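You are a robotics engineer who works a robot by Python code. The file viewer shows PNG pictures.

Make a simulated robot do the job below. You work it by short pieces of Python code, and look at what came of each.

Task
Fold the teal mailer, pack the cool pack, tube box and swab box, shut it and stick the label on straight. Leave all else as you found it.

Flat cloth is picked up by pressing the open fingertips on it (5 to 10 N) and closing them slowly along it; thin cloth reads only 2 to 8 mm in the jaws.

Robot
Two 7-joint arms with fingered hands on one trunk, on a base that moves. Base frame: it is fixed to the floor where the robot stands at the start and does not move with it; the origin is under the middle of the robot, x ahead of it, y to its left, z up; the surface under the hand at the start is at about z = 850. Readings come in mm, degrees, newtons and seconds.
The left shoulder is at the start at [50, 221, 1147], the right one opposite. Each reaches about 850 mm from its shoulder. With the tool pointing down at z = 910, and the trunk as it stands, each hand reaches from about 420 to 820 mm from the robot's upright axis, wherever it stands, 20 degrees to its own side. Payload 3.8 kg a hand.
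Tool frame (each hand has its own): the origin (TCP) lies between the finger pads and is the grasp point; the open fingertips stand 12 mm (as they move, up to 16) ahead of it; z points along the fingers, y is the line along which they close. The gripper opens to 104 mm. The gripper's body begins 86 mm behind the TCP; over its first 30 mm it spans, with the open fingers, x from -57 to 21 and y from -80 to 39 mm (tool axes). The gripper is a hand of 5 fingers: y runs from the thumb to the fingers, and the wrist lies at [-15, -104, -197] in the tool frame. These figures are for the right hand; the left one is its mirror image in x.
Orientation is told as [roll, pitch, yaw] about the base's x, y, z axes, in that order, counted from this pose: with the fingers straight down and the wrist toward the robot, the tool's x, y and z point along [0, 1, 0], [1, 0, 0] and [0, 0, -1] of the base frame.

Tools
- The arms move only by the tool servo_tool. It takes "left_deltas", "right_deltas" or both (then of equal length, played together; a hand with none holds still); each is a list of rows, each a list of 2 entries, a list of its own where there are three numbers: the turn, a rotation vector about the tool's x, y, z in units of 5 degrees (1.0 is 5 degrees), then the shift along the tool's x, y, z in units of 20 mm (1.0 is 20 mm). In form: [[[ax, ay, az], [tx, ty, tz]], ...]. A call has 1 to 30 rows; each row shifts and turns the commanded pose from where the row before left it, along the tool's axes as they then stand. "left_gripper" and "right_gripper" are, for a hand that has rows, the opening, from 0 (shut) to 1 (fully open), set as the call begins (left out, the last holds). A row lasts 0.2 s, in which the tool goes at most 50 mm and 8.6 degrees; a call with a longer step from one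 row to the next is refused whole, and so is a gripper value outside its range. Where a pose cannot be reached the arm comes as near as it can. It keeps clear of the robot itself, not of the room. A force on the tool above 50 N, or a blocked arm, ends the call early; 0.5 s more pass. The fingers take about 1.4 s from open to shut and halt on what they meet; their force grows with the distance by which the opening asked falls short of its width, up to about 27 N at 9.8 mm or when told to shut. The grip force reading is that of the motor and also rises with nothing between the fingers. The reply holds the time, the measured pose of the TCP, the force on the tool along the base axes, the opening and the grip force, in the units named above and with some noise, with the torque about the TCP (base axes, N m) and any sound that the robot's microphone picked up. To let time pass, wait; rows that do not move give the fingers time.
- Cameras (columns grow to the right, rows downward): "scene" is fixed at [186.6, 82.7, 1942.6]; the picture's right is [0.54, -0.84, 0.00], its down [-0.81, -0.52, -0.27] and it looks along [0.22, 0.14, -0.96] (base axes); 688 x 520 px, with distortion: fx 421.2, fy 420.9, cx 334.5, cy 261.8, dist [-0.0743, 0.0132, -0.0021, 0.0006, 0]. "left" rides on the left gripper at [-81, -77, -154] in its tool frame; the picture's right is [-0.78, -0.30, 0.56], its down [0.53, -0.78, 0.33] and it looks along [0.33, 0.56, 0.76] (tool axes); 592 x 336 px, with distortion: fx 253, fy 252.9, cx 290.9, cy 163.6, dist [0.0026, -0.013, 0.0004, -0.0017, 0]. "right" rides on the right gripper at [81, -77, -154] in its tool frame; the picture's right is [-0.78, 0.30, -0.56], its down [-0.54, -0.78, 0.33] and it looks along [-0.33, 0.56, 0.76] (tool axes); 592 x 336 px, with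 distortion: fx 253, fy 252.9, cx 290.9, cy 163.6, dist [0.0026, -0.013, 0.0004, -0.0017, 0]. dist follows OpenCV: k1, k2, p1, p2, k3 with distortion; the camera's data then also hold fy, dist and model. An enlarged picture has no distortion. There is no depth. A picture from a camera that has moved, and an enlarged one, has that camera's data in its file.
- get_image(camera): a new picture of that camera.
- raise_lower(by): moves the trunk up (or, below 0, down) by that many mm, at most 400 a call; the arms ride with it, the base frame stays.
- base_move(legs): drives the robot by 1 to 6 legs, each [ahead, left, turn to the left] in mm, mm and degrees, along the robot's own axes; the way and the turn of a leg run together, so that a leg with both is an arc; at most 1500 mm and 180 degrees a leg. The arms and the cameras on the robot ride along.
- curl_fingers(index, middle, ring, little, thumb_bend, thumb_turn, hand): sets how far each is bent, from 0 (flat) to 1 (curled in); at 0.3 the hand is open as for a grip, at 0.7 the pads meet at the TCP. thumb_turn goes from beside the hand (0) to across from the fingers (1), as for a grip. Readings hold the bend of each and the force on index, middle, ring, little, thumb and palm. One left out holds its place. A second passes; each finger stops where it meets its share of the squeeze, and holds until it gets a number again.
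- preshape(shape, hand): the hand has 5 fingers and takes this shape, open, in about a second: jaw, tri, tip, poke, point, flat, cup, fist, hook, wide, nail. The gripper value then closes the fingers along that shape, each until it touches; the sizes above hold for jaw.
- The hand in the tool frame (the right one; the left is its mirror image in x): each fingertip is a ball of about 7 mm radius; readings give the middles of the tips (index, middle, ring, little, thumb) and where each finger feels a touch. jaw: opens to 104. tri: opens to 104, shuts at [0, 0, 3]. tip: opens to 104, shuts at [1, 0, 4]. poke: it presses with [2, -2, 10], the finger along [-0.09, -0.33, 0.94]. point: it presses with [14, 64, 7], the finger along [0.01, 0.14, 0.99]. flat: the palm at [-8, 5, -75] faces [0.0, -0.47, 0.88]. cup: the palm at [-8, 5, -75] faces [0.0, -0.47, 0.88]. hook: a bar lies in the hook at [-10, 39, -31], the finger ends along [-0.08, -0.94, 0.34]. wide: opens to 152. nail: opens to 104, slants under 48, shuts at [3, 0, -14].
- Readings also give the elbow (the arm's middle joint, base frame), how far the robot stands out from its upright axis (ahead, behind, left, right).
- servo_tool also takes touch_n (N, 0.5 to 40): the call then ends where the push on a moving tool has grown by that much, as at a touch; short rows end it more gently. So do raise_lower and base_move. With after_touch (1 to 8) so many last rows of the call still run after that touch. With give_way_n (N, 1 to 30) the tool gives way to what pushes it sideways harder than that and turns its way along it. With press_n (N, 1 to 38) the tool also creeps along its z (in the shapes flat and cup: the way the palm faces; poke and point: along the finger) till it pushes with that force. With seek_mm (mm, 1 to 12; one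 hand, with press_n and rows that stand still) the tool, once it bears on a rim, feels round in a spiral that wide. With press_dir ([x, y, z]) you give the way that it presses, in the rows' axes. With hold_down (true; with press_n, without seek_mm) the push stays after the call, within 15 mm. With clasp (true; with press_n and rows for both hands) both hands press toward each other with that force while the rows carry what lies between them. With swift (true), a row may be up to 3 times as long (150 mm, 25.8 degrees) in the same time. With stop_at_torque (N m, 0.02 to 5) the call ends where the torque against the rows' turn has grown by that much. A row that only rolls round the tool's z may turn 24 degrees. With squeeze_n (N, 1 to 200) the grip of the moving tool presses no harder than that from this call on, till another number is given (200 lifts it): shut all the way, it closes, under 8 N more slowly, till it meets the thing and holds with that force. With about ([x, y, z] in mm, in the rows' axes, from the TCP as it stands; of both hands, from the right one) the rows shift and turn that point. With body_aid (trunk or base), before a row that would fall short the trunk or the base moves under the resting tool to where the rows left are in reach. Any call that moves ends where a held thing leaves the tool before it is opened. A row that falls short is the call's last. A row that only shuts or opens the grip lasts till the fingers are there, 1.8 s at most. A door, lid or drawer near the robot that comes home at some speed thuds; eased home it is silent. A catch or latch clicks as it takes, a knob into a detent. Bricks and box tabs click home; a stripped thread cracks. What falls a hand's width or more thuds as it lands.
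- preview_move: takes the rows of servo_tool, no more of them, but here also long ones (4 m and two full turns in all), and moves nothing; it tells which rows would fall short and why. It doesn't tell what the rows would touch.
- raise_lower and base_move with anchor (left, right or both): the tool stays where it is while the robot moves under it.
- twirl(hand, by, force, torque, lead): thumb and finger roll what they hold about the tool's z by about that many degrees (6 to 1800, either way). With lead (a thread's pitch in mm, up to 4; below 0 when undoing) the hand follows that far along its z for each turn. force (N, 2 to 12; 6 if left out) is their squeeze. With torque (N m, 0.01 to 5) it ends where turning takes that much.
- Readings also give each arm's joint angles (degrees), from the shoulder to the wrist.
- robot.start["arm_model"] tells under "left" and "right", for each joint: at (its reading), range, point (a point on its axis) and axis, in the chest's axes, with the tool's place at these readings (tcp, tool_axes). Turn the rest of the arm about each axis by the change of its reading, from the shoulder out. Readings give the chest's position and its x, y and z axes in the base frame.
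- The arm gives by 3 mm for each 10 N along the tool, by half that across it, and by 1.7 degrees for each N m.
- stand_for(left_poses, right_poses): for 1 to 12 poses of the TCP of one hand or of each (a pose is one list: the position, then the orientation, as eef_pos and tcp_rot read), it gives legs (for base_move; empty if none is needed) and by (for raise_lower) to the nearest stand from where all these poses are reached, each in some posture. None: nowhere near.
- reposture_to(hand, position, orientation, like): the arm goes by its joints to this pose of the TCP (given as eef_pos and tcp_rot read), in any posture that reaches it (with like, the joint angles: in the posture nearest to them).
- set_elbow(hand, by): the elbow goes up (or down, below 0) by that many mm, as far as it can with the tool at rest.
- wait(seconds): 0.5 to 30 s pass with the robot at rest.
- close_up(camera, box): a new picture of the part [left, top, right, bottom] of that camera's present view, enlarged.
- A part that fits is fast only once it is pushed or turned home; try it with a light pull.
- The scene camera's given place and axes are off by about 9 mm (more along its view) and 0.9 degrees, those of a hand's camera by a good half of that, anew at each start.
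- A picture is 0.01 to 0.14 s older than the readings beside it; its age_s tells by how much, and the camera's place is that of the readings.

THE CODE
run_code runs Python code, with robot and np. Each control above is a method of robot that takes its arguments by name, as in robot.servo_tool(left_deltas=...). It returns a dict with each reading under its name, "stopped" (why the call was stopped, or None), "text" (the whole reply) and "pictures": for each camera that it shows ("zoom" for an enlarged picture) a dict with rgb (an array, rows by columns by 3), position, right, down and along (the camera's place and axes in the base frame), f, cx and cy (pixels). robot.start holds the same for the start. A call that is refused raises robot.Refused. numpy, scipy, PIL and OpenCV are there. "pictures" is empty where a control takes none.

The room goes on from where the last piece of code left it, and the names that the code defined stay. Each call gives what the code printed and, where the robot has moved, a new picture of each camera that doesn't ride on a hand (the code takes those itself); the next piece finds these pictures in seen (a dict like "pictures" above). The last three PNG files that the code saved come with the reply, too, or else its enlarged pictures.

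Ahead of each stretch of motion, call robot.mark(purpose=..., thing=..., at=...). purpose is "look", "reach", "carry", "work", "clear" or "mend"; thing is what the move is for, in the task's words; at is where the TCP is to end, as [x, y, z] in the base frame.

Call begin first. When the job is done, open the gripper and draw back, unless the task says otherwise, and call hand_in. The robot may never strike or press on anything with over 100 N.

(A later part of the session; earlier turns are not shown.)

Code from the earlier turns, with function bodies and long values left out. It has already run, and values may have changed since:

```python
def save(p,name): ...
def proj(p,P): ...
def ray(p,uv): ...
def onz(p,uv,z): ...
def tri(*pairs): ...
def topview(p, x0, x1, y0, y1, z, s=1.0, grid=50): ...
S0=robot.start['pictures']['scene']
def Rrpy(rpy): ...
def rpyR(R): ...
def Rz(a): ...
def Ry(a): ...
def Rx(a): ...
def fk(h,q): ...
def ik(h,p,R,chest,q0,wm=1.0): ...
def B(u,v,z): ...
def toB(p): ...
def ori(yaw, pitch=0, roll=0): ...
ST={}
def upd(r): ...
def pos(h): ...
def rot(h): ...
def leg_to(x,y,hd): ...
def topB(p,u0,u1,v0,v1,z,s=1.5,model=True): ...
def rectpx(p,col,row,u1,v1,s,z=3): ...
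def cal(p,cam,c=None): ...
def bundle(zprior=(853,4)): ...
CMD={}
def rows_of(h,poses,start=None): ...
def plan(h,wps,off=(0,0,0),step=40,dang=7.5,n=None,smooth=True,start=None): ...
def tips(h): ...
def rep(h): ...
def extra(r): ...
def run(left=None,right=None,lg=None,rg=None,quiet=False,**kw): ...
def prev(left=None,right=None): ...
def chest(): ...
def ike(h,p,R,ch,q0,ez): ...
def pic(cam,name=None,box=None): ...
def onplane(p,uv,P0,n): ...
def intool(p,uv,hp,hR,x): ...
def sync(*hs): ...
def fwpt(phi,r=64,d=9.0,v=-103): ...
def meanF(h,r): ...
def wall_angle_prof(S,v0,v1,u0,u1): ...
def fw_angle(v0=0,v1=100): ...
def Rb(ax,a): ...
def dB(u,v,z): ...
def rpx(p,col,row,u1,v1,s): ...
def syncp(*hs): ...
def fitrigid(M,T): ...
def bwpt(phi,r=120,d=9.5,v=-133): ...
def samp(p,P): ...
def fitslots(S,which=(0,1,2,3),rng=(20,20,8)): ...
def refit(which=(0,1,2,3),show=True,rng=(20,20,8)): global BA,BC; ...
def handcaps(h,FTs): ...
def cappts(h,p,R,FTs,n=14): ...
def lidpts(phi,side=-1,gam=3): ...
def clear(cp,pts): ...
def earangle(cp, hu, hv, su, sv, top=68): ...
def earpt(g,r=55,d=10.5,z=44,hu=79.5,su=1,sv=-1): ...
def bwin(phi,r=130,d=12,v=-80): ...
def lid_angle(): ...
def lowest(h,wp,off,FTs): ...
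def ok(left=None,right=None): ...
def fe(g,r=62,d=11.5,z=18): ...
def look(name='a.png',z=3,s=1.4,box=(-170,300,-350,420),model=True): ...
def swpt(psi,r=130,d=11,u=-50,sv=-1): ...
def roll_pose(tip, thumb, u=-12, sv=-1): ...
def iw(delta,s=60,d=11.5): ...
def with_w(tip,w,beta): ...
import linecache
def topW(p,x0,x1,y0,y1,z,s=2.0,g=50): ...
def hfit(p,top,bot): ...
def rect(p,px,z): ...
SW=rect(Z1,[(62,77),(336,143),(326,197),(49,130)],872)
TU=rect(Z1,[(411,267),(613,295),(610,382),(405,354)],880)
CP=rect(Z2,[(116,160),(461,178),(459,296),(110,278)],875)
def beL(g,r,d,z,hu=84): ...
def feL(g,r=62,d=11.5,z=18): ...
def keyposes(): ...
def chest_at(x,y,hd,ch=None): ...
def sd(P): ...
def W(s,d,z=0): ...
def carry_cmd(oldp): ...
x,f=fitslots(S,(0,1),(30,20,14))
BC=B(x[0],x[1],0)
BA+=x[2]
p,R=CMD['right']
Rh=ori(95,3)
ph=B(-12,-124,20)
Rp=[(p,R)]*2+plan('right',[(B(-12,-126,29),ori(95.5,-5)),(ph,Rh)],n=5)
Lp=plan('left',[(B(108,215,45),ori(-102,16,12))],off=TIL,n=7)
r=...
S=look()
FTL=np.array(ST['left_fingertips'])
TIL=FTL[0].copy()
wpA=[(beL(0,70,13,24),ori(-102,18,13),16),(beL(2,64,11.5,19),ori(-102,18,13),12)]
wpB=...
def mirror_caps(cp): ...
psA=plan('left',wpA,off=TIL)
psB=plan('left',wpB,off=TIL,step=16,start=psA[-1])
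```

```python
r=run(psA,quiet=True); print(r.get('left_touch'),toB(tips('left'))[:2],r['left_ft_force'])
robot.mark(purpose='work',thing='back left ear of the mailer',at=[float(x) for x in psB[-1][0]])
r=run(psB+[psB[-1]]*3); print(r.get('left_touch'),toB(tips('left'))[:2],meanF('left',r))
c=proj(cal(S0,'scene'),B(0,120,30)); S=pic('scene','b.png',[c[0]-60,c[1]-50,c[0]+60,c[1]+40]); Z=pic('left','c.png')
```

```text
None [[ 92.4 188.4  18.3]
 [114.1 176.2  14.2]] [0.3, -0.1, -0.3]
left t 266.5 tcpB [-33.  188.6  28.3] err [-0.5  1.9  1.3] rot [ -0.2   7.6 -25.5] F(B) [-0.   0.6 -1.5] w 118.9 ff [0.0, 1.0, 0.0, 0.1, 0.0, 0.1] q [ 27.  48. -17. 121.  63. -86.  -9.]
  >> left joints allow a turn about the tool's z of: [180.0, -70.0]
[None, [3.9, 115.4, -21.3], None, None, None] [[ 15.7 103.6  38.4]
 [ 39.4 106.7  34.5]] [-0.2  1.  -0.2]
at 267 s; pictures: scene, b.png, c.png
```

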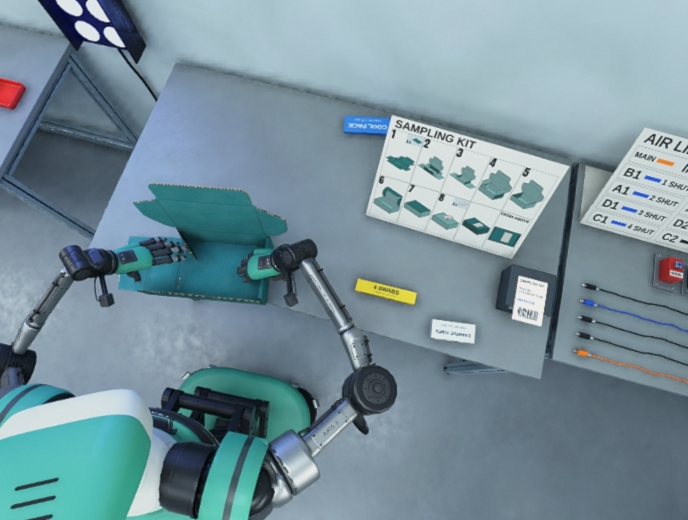

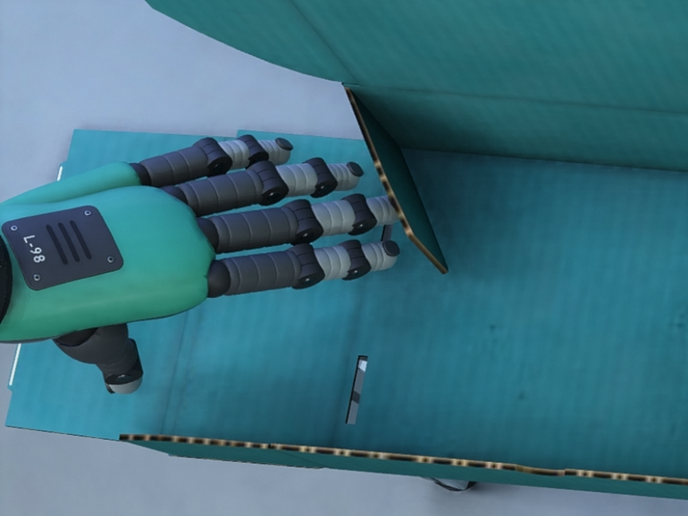

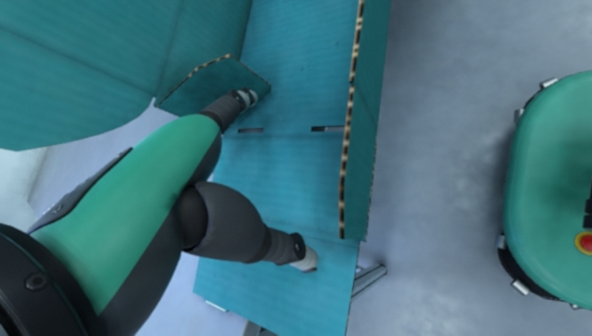

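```python
a_=toB(onz(S,(348,88),850+73)); b_=toB(onz(S,(446,272),850+62)); print(a_,b_,np.degrees(np.arctan2(-(b_-a_)[0],(b_-a_)[1])))
print(ST['left_fingertips']); FTL=np.array(ST['left_fingertips']); TIL=FTL[0].copy(); TML=FTL[1].copy()
syncp('left')
wpA=[(B(30,135,36),ori(-56,8),22),(B(0,190,36),ori(-62,11)),(B(-50,220,30),ori(-68,15)),(B(-100,222,24),ori(-72,19)),(B(-118,202,19),ori(-73,22),22),(B(-110,180,16.5),ori(-73,22),18)]
wpB=[(B(-96,178,15.5),ori(-73,21),12),(B(-76,178,15.5),ori(-72,20),12),(B(-52,174,18),ori(-69,18),13),(feL(60,64,z=23),ori(-65,15),14),(feL(78,70,z=30),ori(-63,11)),(feL(97,76,z=36),ori(-63,8)),(feL(110,78,z=38),ori(-64,8)),(feL(120,79,z=38),ori(-65,8))]
fear=np.array([(-83.5,v,z) for v in range(0,200,4) for z in range(4,76,4)],float)
bear=np.array([(u,124,z) for u in range(6,84,4) for z in range(4,76,4)],float)
for w in wpA+wpB:
    cp=cappts('left',w[0]-w[1]@TML,w[1],FTL)
    print(toB(w[0]),min(clear(cp,fear).items(),key=lambda a:a[1]),min(clear(cp,bear).items(),key=lambda a:a[1]),lowest('left',[w],TML,FTL),earangle(cp,-83.5,123,-1,1))
psA=plan('left',wpA,off=TML,step=32); psB=plan('left',wpB,off=TML,step=15,start=psA[-1]); print(len(psA),len(psB)); ok(psA+psB)
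```

```text
[ 85.8 122.5  73. ] [ 3.6 64.  62. ] 125.4503226948656
[[-11.7, 95.1, -22.8], [9.1, 107.2, -20.6], [31.7, 96.2, -23.9], [53.6, 75.5, -37.3], [1.8, -34.9, 6.6]]
[ 30. 135.  36.] ('th', 36) ('idx', 0) [(21, 'th')] (-99, None, 0)
[  0. 190.  36.] ('idx', 42) ('mid', 57) [(28, 'mid')] (-99, None, 0)
[-50. 220.  30.] ('idx', 19) ('mid', 102) [(22, 'mid')] (-99, None, 0)
[-100.  222.   24.] ('mid', 22) ('mid', 135) [(16, 'mid')] (-99, None, 0)
[-118.  202.   19.] ('ring', 17) ('ring', 131) [(12, 'mid')] (-99, None, 0)
[-110.   180.    16.5] ('ring', -1) ('ring', 111) [(9, 'mid')] (2, 'ring', 73)
[-96.  178.   15.5] ('ring', -4) ('ring', 99) [(8, 'mid')] (13, 'ring', 71)
[-76.  178.   15.5] ('mid', -7) ('ring', 85) [(8, 'mid')] (28, 'ring', 75)
[-52. 174.  18.] ('idx', -8) ('mid', 68) [(10, 'mid')] (41, 'mid', 60)
[-33.8 165.   23. ] ('idx', 4) ('mid', 48) [(16, 'mid')] (59, 'mid', 65)
[-17.4 148.8  30. ] ('idx', 18) ('mid', 25) [(22, 'mid')] (77, 'mid', 71)
[ -6.7 125.2  36. ] ('th', 27) ('mid', 4) [(21, 'th')] (97, 'idx', 53)
[ -6.3 107.1  38. ] ('th', 13) ('ring', -6) [(23, 'th')] (116, 'idx', 55)
[-9.3 93.5 38. ] ('th', 1) ('ring', -4) [(23, 'th')] (129, 'idx', 58)
10 12
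22 rows: ['every row is in reach']
at 270 s; pictures: scene
```

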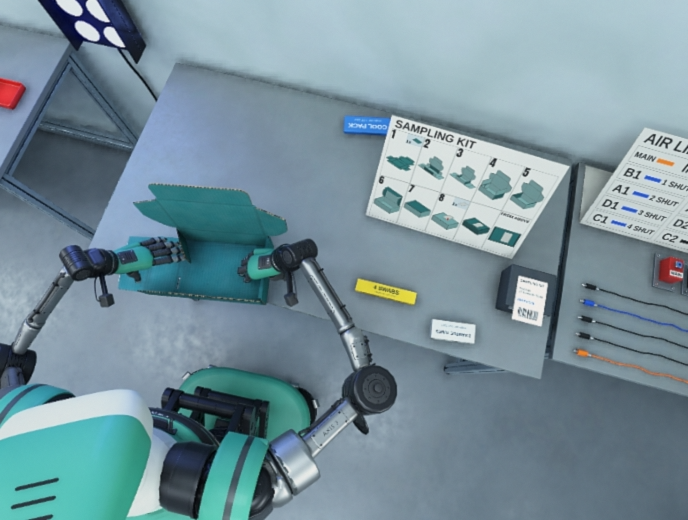

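```python
robot.mark(purpose='reach',thing='front left ear of the mailer',at=[float(x) for x in psA[-1][0]])
r=run(psA,quiet=True); print(r.get('left_touch'),toB(tips('left'))[:3],r['left_ft_force'])
if not r['stopped']:
    robot.mark(purpose='work',thing='front left ear of the mailer',at=[float(x) for x in psB[-1][0]])
    r=run(psB+[psB[-1]]*4); print(r.get('left_touch'),toB(tips('left'))[:2],meanF('left',r))
    c=proj(cal(S0,'scene'),B(0,120,30)); S=pic('scene','b.png',[c[0]-60,c[1]-50,c[0]+60,c[1]+40])
    robot.mark(purpose='reach',thing='left side wall of the mailer',at=[float(x) for x in B(-58,303,-32)-ori(-88)@TML])
    wp=[(feL(100,76,z=38),ori(-65,8),20),(feL(80,74,z=40),ori(-68,8),24),(B(-28,185,44),ori(-74,6)),(B(-42,270,36),ori(-82,4))]
    r=run(plan('left',wp,off=TML,step=32)); print(r.get('left_touch'),toB(tips('left')))
    S=look(); print(fitslots(S,(0,1),(12,12,6))); Z=pic('left','c.png')
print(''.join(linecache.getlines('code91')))
```

```text
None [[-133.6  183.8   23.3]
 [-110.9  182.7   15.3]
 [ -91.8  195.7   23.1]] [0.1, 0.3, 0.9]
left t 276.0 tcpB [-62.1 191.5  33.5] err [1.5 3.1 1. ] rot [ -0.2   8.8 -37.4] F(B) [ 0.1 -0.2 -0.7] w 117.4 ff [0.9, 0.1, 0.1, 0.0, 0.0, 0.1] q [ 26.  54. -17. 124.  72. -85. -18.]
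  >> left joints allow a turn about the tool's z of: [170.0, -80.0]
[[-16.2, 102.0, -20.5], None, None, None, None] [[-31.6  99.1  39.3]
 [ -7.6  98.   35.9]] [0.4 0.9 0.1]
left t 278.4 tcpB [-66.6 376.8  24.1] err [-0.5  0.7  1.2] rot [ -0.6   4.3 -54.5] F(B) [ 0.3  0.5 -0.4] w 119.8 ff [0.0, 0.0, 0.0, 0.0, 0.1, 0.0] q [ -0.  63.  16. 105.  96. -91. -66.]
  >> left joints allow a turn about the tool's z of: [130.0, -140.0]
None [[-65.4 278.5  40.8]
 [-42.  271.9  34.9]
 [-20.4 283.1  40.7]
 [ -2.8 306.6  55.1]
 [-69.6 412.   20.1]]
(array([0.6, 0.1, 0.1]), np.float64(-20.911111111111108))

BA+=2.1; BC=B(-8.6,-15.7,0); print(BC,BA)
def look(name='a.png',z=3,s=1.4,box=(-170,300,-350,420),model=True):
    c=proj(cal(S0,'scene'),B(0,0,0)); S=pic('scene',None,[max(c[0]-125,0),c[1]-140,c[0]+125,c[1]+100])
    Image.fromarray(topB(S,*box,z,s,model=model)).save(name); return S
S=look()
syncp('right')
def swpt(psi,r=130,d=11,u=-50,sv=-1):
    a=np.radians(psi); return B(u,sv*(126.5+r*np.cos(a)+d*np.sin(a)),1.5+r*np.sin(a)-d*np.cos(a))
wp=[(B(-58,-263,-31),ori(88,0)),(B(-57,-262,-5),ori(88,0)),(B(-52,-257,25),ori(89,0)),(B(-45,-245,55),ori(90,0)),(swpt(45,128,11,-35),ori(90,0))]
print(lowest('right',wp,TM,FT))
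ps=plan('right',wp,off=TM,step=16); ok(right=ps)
at 280 s; pictures: scene, b.png, a.png, c.png
```

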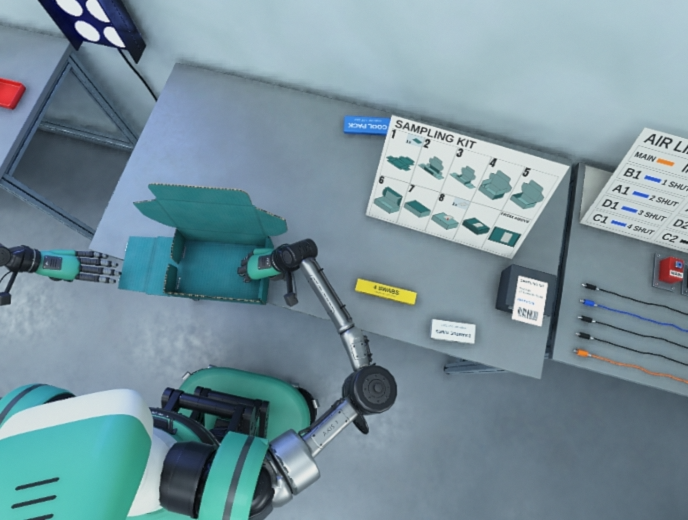

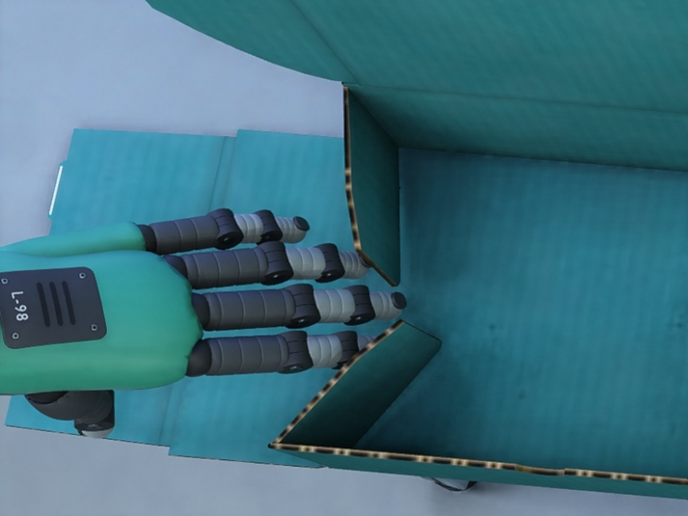

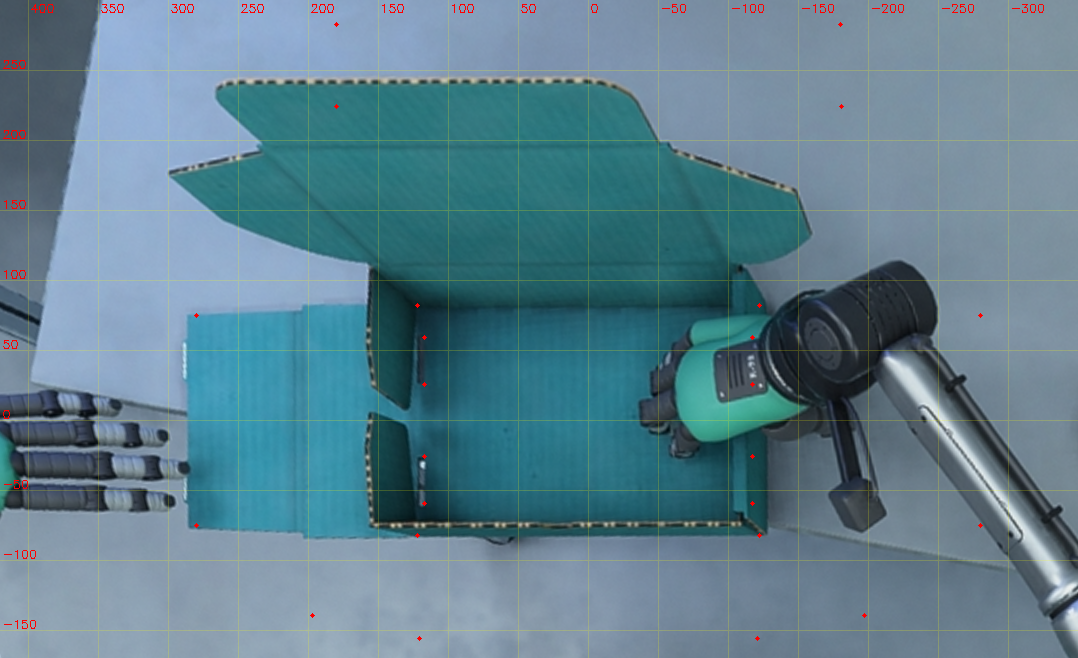

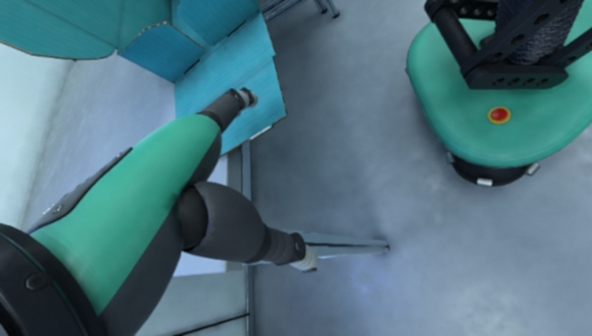

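```python
syncp('left'); print(ST['left_fingertips'])
wpA=[(B(-52,302,20),ori(-85,2),26),(B(-58,314,-2),ori(-88,0),24),(B(-58,300,-32),ori(-88,0),24),(B(-58,264,-31),ori(-88,0),20)]
wpB=[(B(-57,262,-5),ori(-88,0),16),(B(-52,257,25),ori(-89,0)),(B(-45,245,55),ori(-90,0)),(swpt(45,128,11,-35,1),ori(-90,0)),(swpt(60,130,11.5,-22,1),ori(-90,-3)),(swpt(75,134,12,-10,1),ori(-90,-6)),(swpt(88,140,12,-3,1),ori(-90,-10))]
psA=plan('left',wpA,off=TML); psB=plan('left',wpB,off=TML,step=19,start=psA[-1]); print(len(psA),len(psB))
if ok(psA+psB):
    r=run(psA,quiet=True); print(r.get('left_touch'),toB(tips('left')),r['left_ft_force'])
    if not r['stopped'] and np.linalg.norm(r['left_ft_force'])<3:
        robot.mark(purpose='work',thing='left side wall of the mailer',at=[float(x) for x in psB[-1][0]])
        r=run(psB+[psB[-1]]); print(r.get('left_touch'),toB(tips('left')),meanF('left',r),meanF('right',r))
    S=look(); Z=pic('left','b.png'); Z=pic('right','c.png')
```

```text
[[-12.1, 96.1, -23.8], [10.3, 106.1, -18.9], [33.1, 97.5, -24.3], [53.6, 75.5, -37.3], [1.8, -34.9, 6.6]]
6 13
19 rows: ['every row is in reach']
None [[-79.  274.1 -30.3]
 [-56.4 264.8 -35.5]
 [-33.8 274.  -30.2]
 [-13.8 296.5 -17.1]
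 [-69.2 405.8 -59.2]] [-0.1, -0.1, -0.2]
left t 287.4 tcpB [ -9.8 243.2  99.7] err [ 2.3 -2.1 -2.4] rot [ -0.6  -9.3 -62.4] F(B) [-0.1  0.9 -0.3] w 119.8 ff [0.0, 0.8, 0.1, 0.0, 0.0, 0.0] q [ 36.  51.  -9. 100. 100. -96. -57.]
  >> left joints allow a turn about the tool's z of: [120.0, -210.0]
[None, [17.3, 113.4, -17.6], None, None, None] [[-22.  152.3 138.8]
 [  1.6 142.9 132.8]
 [ 23.2 150.7 139.1]
 [ 43.9 174.4 148.2]
 [ -7.9 276.6  87.5]] [-0.1  0.9 -0.3] [-2.2 -4.6 19.3]
at 289 s; pictures: scene, a.png, b.png, c.png
```

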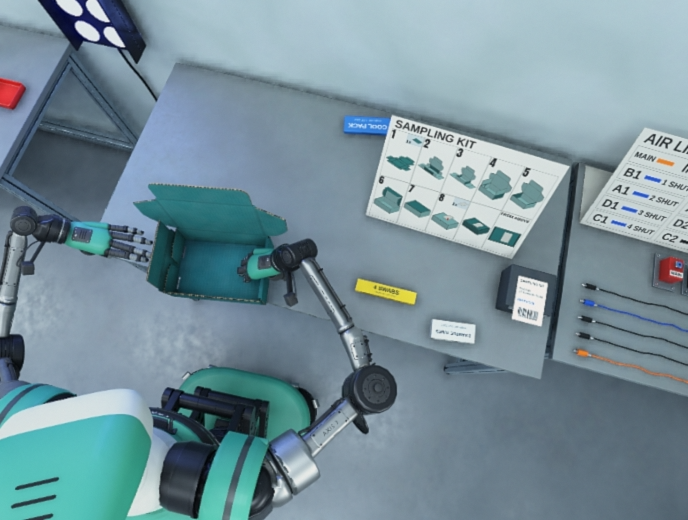

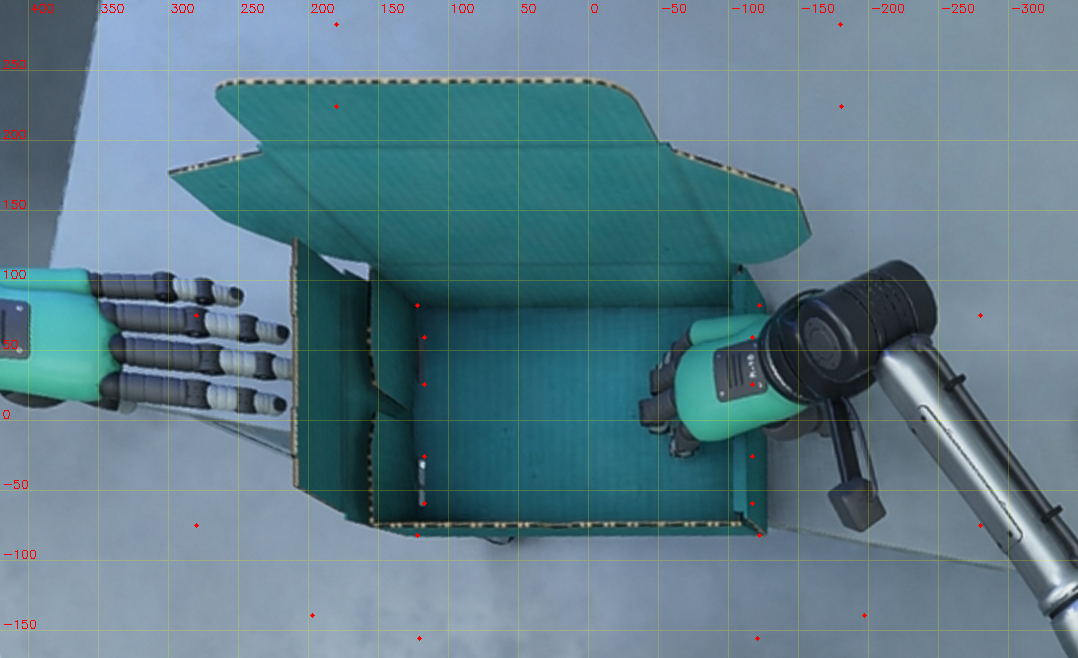

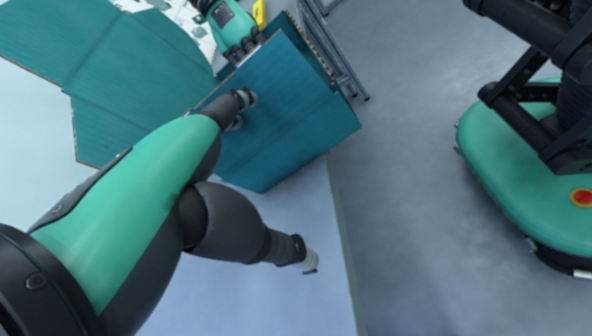

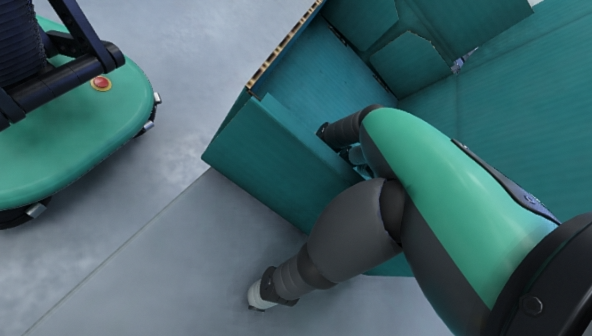

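```python
syncp('left')
RP=lambda t,th:roll_pose(t,th,u=-12,sv=1)
k1=[RP(t,with_w(t,68,b)) for t,b in [((178,118),22),((156,131),31),((143,139),36)]]
k2=[RP(iw(dl),with_w(iw(dl),68,36)) for dl in (0,15,30,45,58)]+[RP(iw(70,60,11),(137.5,63)),RP(iw(90,60,10.5),(137,55))]
ks=[RP(iw(112,57,10.5),(136.5,47)),RP(iw(136,57,10),(136.5,38)),RP(iw(154,57,10),(136.5,31)),RP(iw(166,56,10),(136.5,28))]
for k in k1+k2+ks: print(toB(k[0][0]),round(k[1]),round(k[2]))
ps1=[CMD['left']]*3+plan('left',[k[0] for k in k1],step=12,dang=5); ps2=plan('left',[k[0] for k in k2],step=12,dang=5,start=ps1[-1]); print(len(ps1),len(ps2))
if ok(ps1+ps2):
    robot.mark(purpose='work',thing='left side wall, rolled over the ears',at=[float(x) for x in B(-12,124,28)])
    r=run(ps1,lg=68/104); print(r.get('left_touch'),toB(tips('left')),r['left_fingertips'],r['left_shape'])
    Z=pic('left','b.png'); Z=pic('right','c.png')
```

```text
[-12.  217.6 105.8] 68 22
[-12.  193.2 112.8] 68 31
[-12.  178.4 117.6] 68 36
[-12.  171.9 119.6] 68 36
[-12.  156.  120.5] 68 36
[-12.  140.4 117.3] 68 36
[-12.  126.1 110.1] 68 36
[-12.  115.6 101.1] 68 36
[-12.  107.   90.2] 67 37
[-12.  102.6  76.4] 66 27
[-12.  103.4  61.5] 57 18
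[-12.  107.9  45.9] 44 9
[-12.  114.   36.1] 31 4
[-12.  119.2  32. ] 20 2
9 9
18 rows: ['every row is in reach']
left t 294.4 tcpB [-12.7 181.7 117.5] err [-0.7  3.2 -0.1] rot [ -1.  -35.6 -61.7] F(B) [-0.8  0.6 -0.8] w 66.4 ff [0.1, 0.5, 0.0, 0.0, 0.1, 0.0] q [ 27.  41.  -1.  99. 113. -86. -62.]
  >> left joints allow a turn about the tool's z of: [120.0, -210.0]
[None, [11.3, 58.8, -3.7], None, None, None] [[-18.6 146.3 138. ]
 [ -1.2 145.8 138.7]
 [ 15.8 147.1 141.3]
 [ 30.1 154.6 152.3]
 [-12.7 214.8  90.4]] [[-6.1, 40.6, 4.0], [11.3, 41.6, 3.5], [28.2, 42.1, 0.4], [42.4, 42.5, -13.1], [0.3, -42.7, 2.7]] jaw
at 295 s; pictures: scene, b.png, c.png
```

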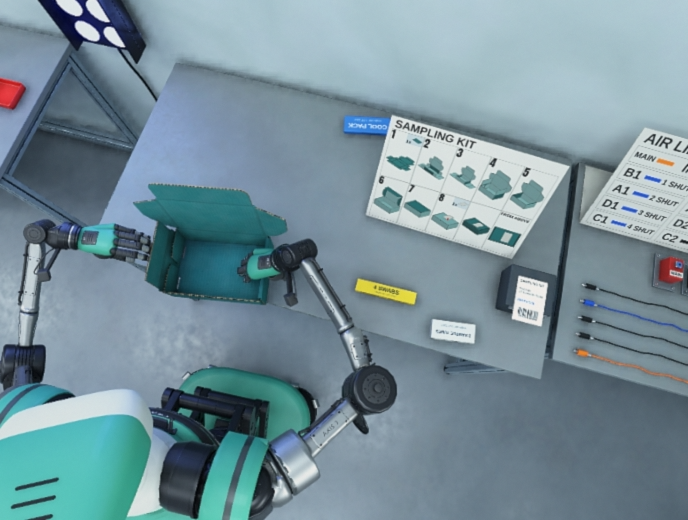

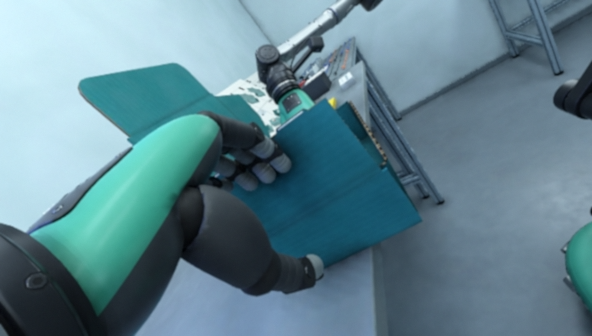

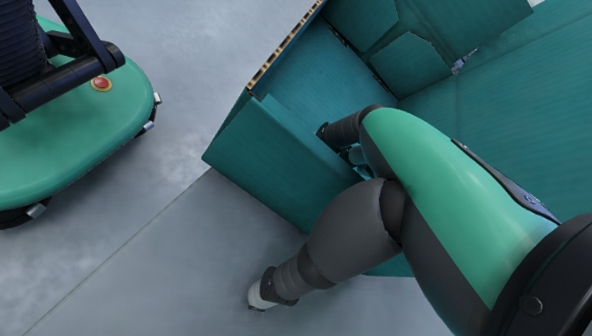

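```python
syncp('left')
ps2=plan('left',[k[0] for k in k2],step=11,dang=5)
r=run(ps2+[ps2[-1]]); print(r.get('left_touch'),meanF('left',r),toB(tips('left')),meanF('right',r))
c=proj(cal(S0,'scene'),B(0,100,30)); S=pic('scene','a.png',[c[0]-60,c[1]-50,c[0]+60,c[1]+40]); Z=pic('left','b.png'); Z=pic('right','c.png',[280,0,520,136])
```

```text
left t 299.8 tcpB [-13.2 100.9  75. ] err [-1.2 -1.7 -1.4] rot [ -0.8 -26.4 -62.1] F(B) [ 0.3 -0.9  1.7] w 68.2 ff [0.2, 1.5, 0.0, 0.1, 0.0, 0.0] q [ 32.  37. -14. 102.  99. -80. -56.]
  >> left joints allow a turn about the tool's z of: [140.0, -200.0]
[None, [13.9, 43.9, 12.1], None, None, None] [ 0.3 -0.9  1.7] [[-19.3  62.8  89.5]
 [ -2.   60.   91.2]
 [ 15.   62.9  93. ]
 [ 29.4  68.4 105.1]
 [-12.9 138.   53.6]] [-1.5 -4.6 19.3]
at 301 s; pictures: scene, a.png, b.png, c.png
```

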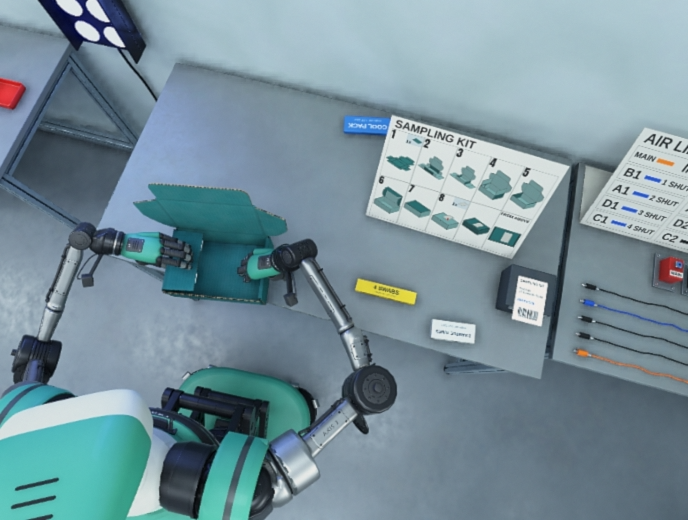

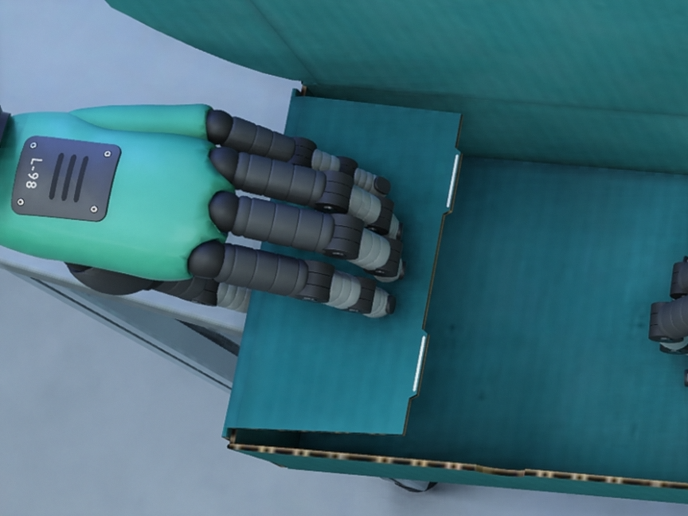

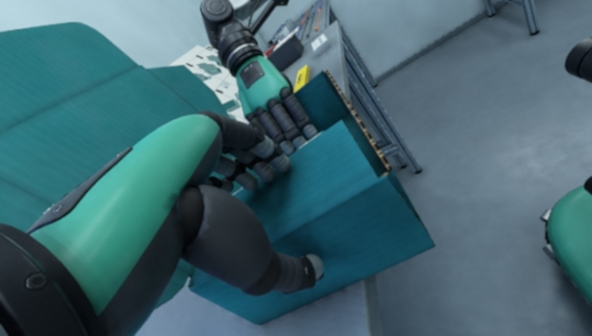

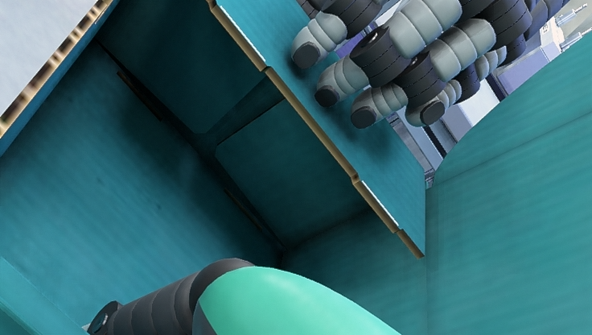

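```python
syncp('left')
ws=[None]+[k[1] for k in ks]
for i,k in enumerate(ks):
    ps=plan('left',[k[0]],step=12,dang=5)
    r=run(ps,lg=None if ws[i] is None else ws[i]/104); print(r.get('left_touch'),toB(tips('left'))[[1,4]])
    if r['stopped'] or np.linalg.norm(r['left_ft_force'])>10: break
else:
    fin=(B(-12,123.5,28),ori(-90,0))
    r=run([fin]*5,lg=0.0,squeeze_n=200); print(r.get('left_touch'),toB(tips('left'))[[0,1,4]],r['left_gripper_force'],meanF('right',r))
Z=pic('right','c.png',[280,0,460,102]); Z=pic('left','b.png')
```

```text
left t 304.1 tcpB [-10.7 104.6  63.6] err [1.3 1.1 2.1] rot [ -0.9 -17.8 -62.2] F(B) [-0.1  0.2  1.4] w 67.3 ff [0.0, 1.6, 0.1, 0.1, 0.1, 0.0] q [ 36.  38. -19. 103.  93. -82. -52.]
  >> left joints allow a turn about the tool's z of: [140.0, -190.0]
[None, [13.8, 40.9, 12.2], None, None, None] [[  0.3  63.6  72.5]
 [-10.4 144.4  48. ]]
left t 305.1 tcpB [-12.1 108.3  48. ] err [-0.1  0.4  2.1] rot [ -0.7  -8.5 -62.4] F(B) [-0.5 -3.3  2.4] w 55.5 ff [2.0, 0.7, 0.1, 0.1, 0.1, 0.0] q [ 40.  39. -25. 104.  86. -85. -47.]
  >> left joints allow a turn about the tool's z of: [140.0, -120.0]
[[-5.7, 32.4, 8.2], [11.2, 33.2, 7.6], None, None, None] [[ -1.6  71.1  49.4]
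 [-11.8 139.8  39.9]]
left t 306.0 tcpB [-10.2 113.6  38.8] err [ 1.8 -0.4  2.7] rot [ -0.8  -3.6 -62.3] F(B) [ 0.7 -1.9  1.2] w 52.0 ff [1.4, 0.2, 1.0, 0.1, 0.1, 0.0] q [ 42.  39. -28. 103.  83. -86. -46.]
  >> left joints allow a turn about the tool's z of: [140.0, -120.0]
[[-6.1, 30.0, 8.3], None, [27.5, 28.0, 3.2], None, None] [[  0.6  77.2  37.4]
 [-10.  143.2  35.5]]
left t 306.9 tcpB [-11.3 120.2  33.6] err [0.7 0.9 1.6] rot [ -0.9  -1.2 -62.5] F(B) [ 1.  -3.  -0.1] w 38.8 ff [1.9, 0.6, 0.0, 0.1, 0.0, 0.0] q [ 42.  39. -28. 104.  82. -87. -45.]
  >> left joints allow a turn about the tool's z of: [140.0, -120.0]
[[-5.7, 22.5, 6.2], [10.9, 22.8, 6.3], None, None, None] [[ -0.5  90.7  30. ]
 [-12.6 140.7  31.8]]
left t 308.6 tcpB [-11.1 122.4  30.9] err [ 0.9 -1.1  2.9] rot [ -0.6   0.2 -62.4] F(B) [ 1.6 -4.9  5.3] w 29.8 ff [9.6, 4.6, 1.1, 0.0, 9.5, 0.0] q [ 43.  40. -29. 104.  81. -88. -45.]
  >> left joints allow a turn about the tool's z of: [140.0, -110.0]
[[-4.9, 18.5, 4.9], [11.3, 18.1, 5.9], [26.6, 18.0, 2.1], None, [0.4, -5.5, 0.9]] [[-16.9  99.3  26.7]
 [ -0.8  97.8  28.2]
 [-11.3 134.8  30.1]] 19.6 [-0.6 -1.5 19.8]
at 309 s; pictures: scene, c.png, b.png
```

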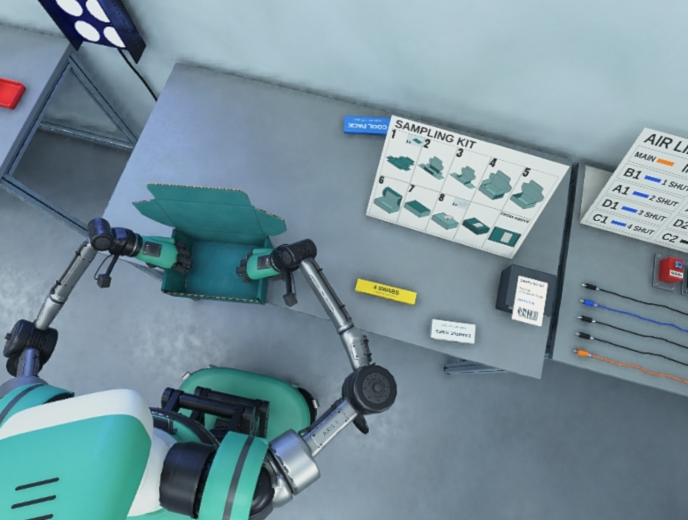

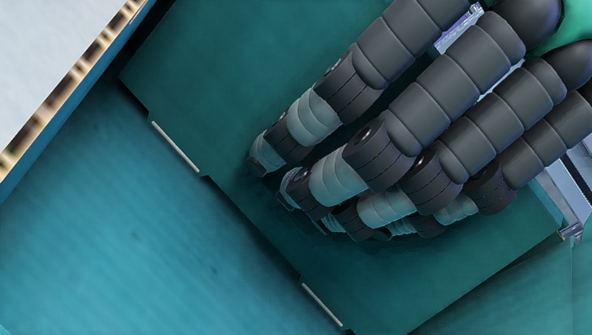

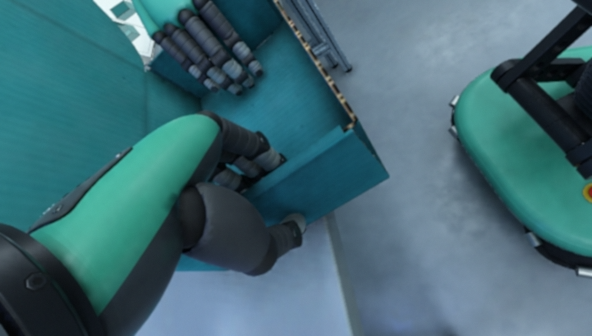

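```python
ps=[(B(-12,v,z),ori(-90,b)) for v,z,b in ((124,30,-2),(124.5,32,-4),(125,33,-6),(125.5,34,-8),(126,34,-9))]
r=run(ps+[ps[-1]]*3); print(r.get('left_touch'),toB(tips('left'))[[0,1,4]],r['left_gripper_force'],meanF('right',r))
Z=pic('right','c.png',[280,0,460,102]); Z=pic('left','b.png')
```

```text
left t 313.4 tcpB [-11.6 127.   34.4] err [0.4 1.  0.4] rot [ -0.8  -8.7 -62.6] F(B) [-0.4 -0.1 -6.4] w 12.5 ff [10.9, 5.4, 1.3, 2.2, 20.2, 0.0] q [ 38.  41. -23. 103.  88. -84. -51.]
  >> left joints allow a turn about the tool's z of: [140.0, -120.0]
[[-5.6, 8.5, 2.6], [10.3, 9.1, 3.2], [27.3, 10.6, -1.1], [43.3, 11.1, -13.9], [-0.3, -0.7, -0.5]] [[-16.9 112.   32.8]
 [ -1.2 112.9  33.8]
 [-12.5 131.9  33.5]] 27.1 [-0.5  0.8 20.7]
at 314 s; pictures: scene, c.png, b.png
```

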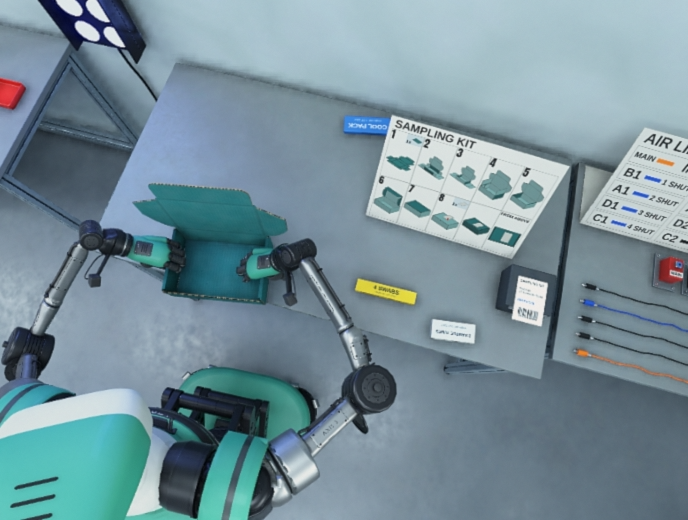

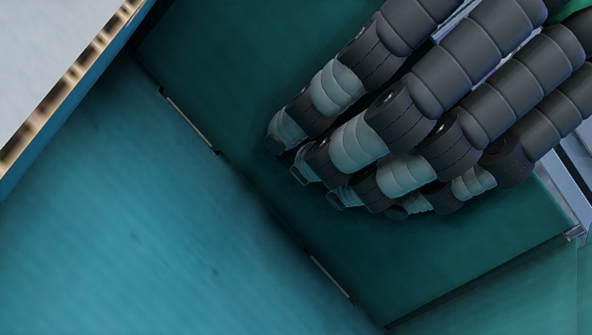

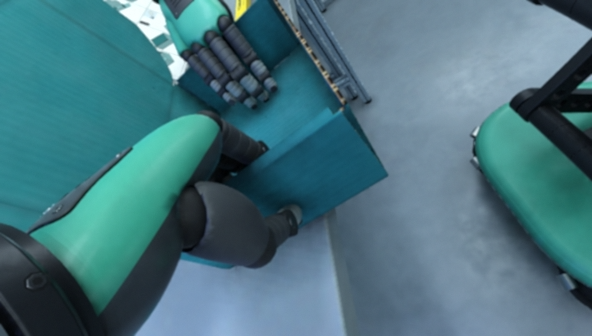

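```python
def oriW(yaw,pitch=0,roll=0): return ori(yaw-BA,pitch,roll)
def P6(p,R): return [float(x) for x in np.r_[p,rpyR(R)]]
cpk=np.array([839.7,396.7,863.])
for nm,kw in [('R',dict(right_poses=[P6(cpk,oriW(30,-6))])),('L',dict(left_poses=[P6(cpk,oriW(30,-6))])),('R hi',dict(right_poses=[P6(cpk,oriW(30,-6)),P6(cpk+[0,0,80],oriW(30,-6)),P6([444,-108,863],oriW(25)),P6([441,91,860],oriW(19))]))]:
    r_=robot.stand_for(**kw); print(nm,r_['text'])
Zc=pic('scene','a.png',[340,95,590,283]); S=pic('scene','b.png',[100,330,340,512]); Z=pic('right','c.png')
print(robot.start['text'][:200]); print([k for k in robot.start.keys()])
```

```text
R legs: [[300.0, 0.0, 0.0], [0.0, 0.0, 15.0]]
by: 0.0
L legs: [[225.0, -225.0, 0.0], [0.0, 0.0, -30.0]]
by: -100.0
R hi legs: [[300.0, 0.0, 0.0], [0.0, 0.0, 15.0]]
by: 0.0
time: 0.0
left_eef_pos: [366.5, 451.7, 1048.9]
left_tcp_rot: [0.0, 0.0, -0.1]
left_ft_force: [-0.2, 0.2, -0.2]
left_moment: [-0.02, -0.02, 0.0]
left_grip_width: 103.9
left_gripper_force: 0.2
left_shap
['stopped', 'text', 'time', 'left_eef_pos', 'left_tcp_rot', 'left_ft_force', 'left_moment', 'left_grip_width', 'left_gripper_force', 'left_shape', 'left_bend', 'left_finger forces', 'left_fingertips', 'left_joint angles', 'left_elbow', 'right_eef_pos', 'right_tcp_rot', 'right_ft_force', 'right_moment', 'right_grip_width', 'right_gripper_force', 'right_shape', 'right_bend', 'right_finger forces', 'right_fingertips', 'right_joint angles', 'right_elbow', 'trunk travel left (down, up)', 'robot x, y, heading', 'stands out', 'chest position', 'chest axes', 'pictures', 'arm_model']
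at 318 s; pictures: scene, a.png, b.png, c.png
```

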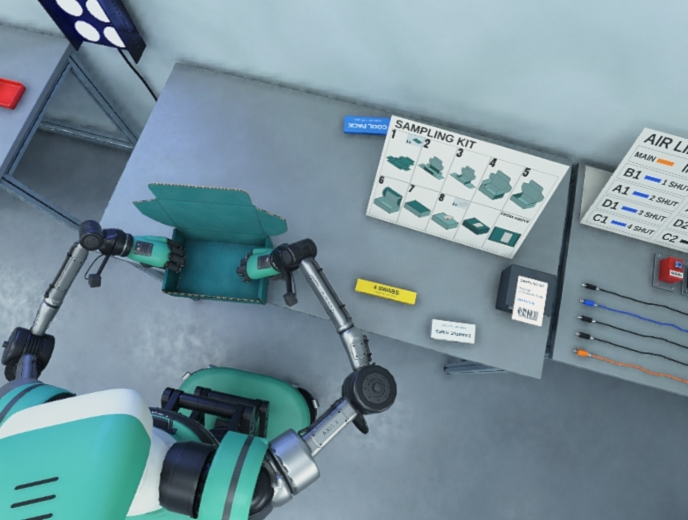

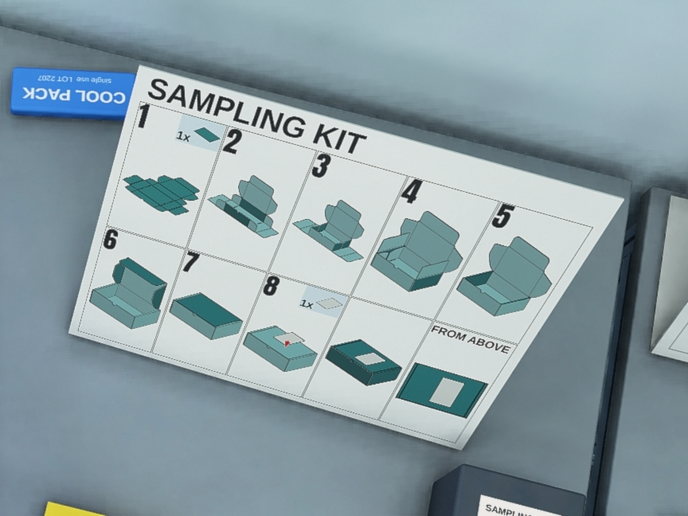

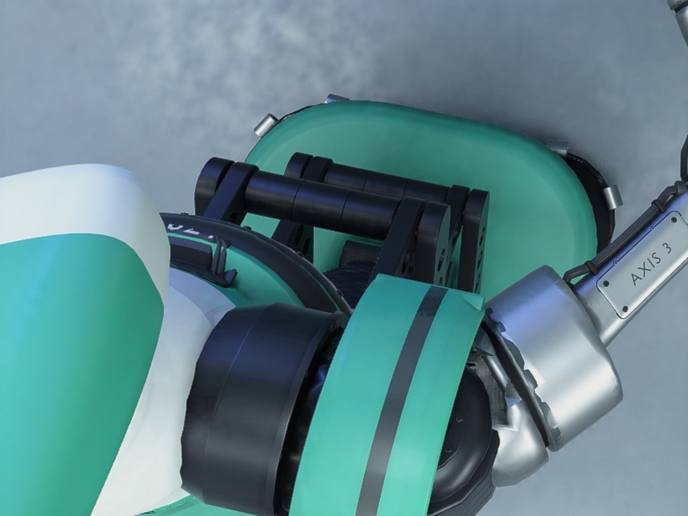

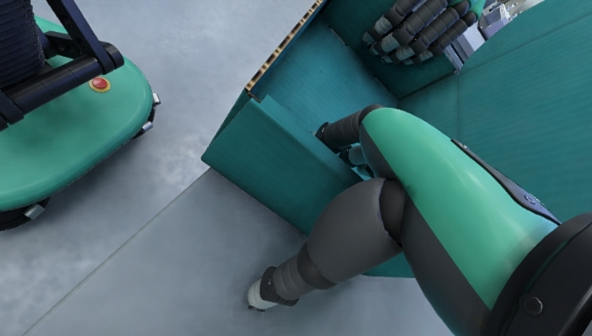

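```python
b0,b1=onz(Zc,(69,333),850),onz(Zc,(461,449),850); Lb=np.linalg.norm(b1-b0); print(sd(b0),sd(b1),Lb)
for z in (1000,1025,1050,1075):
    t0,t1=onz(Zc,(139,66),z),onz(Zc,(624,198),z); print(z,sd(t0),sd(t1),np.linalg.norm(t1-t0).round())
x0,y0,h0=ST['robot x, y, heading']; toR=lambda P:((np.array(P)-[x0,y0,0])@Rz(h0)).round()
for nm,pxs,zs in [('ring',[(160,213),(250,232),(300,262),(350,312)],(700,800,850,900,950)),('bar1',[(215,158),(450,205)],(500,600,700,800)),('bar2',[(300,153),(490,190)],(300,400,500,600)),('base',[(330,98),(400,107),(560,153)],(200,250,300))]:
    for z in zs: print(nm,z,[toR(onz(S,q,z))[:2].tolist() for q in pxs])
print(toR(chest()[0]),chest()[1].T.round(3))
print(sd(CP),sd(SW),sd(TU))
```

```text
[140.2 312.6] [561.7 300.2] 421.71233965555655
1000 [139.5 543.3] [617.8 529.8] 478.0
1025 [140.6 525.5] [606.4 512.3] 466.0
1050 [141.7 507.6] [595.  494.7] 453.0
1075 [142.8 489.7] [583.7 477.2] 441.0
ring 700 [[84.0, 177.0], [84.0, 76.0], [65.0, 16.0], [28.0, -49.0]]
ring 800 [[99.0, 136.0], [98.0, 43.0], [81.0, -13.0], [47.0, -72.0]]
ring 850 [[106.0, 115.0], [106.0, 27.0], [89.0, -27.0], [56.0, -84.0]]
ring 900 [[113.0, 95.0], [113.0, 10.0], [97.0, -41.0], [66.0, -95.0]]
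ring 950 [[121.0, 74.0], [121.0, -6.0], [106.0, -55.0], [76.0, -107.0]]
bar1 500 [[130.0, 211.0], [132.0, -93.0]]
bar1 600 [[140.0, 173.0], [141.0, -110.0]]
bar1 700 [[149.0, 136.0], [151.0, -127.0]]
bar1 800 [[159.0, 98.0], [160.0, -144.0]]
bar2 300 [[141.0, 169.0], [143.0, -110.0]]
bar2 400 [[149.0, 138.0], [151.0, -124.0]]
bar2 500 [[156.0, 108.0], [158.0, -138.0]]
bar2 600 [[164.0, 77.0], [166.0, -152.0]]
base 200 [[220.0, 176.0], [227.0, 67.0], [208.0, -189.0]]
base 250 [[221.0, 162.0], [229.0, 56.0], [209.0, -193.0]]
base 300 [[223.0, 147.0], [230.0, 44.0], [211.0, -197.0]]
[  12.   -1. 1150.] [[ 0.9  0.4 -0.1]
 [-0.4  0.9 -0. ]
 [ 0.1  0.1  1. ]]
[[ -1.3 592.7]
 [133.4 622.7]
 [145.6 570.5]
 [ 11.  540.4]] [[167.7 123.4]
 [326.2 129.2]
 [327.8  97.6]
 [168.7  91.6]] [[380.5  70.9]
 [490.2  86.4]
 [497.5  39.7]
 [387.6  23.7]]
at 318 s; pictures: none, as the robot has not moved
```

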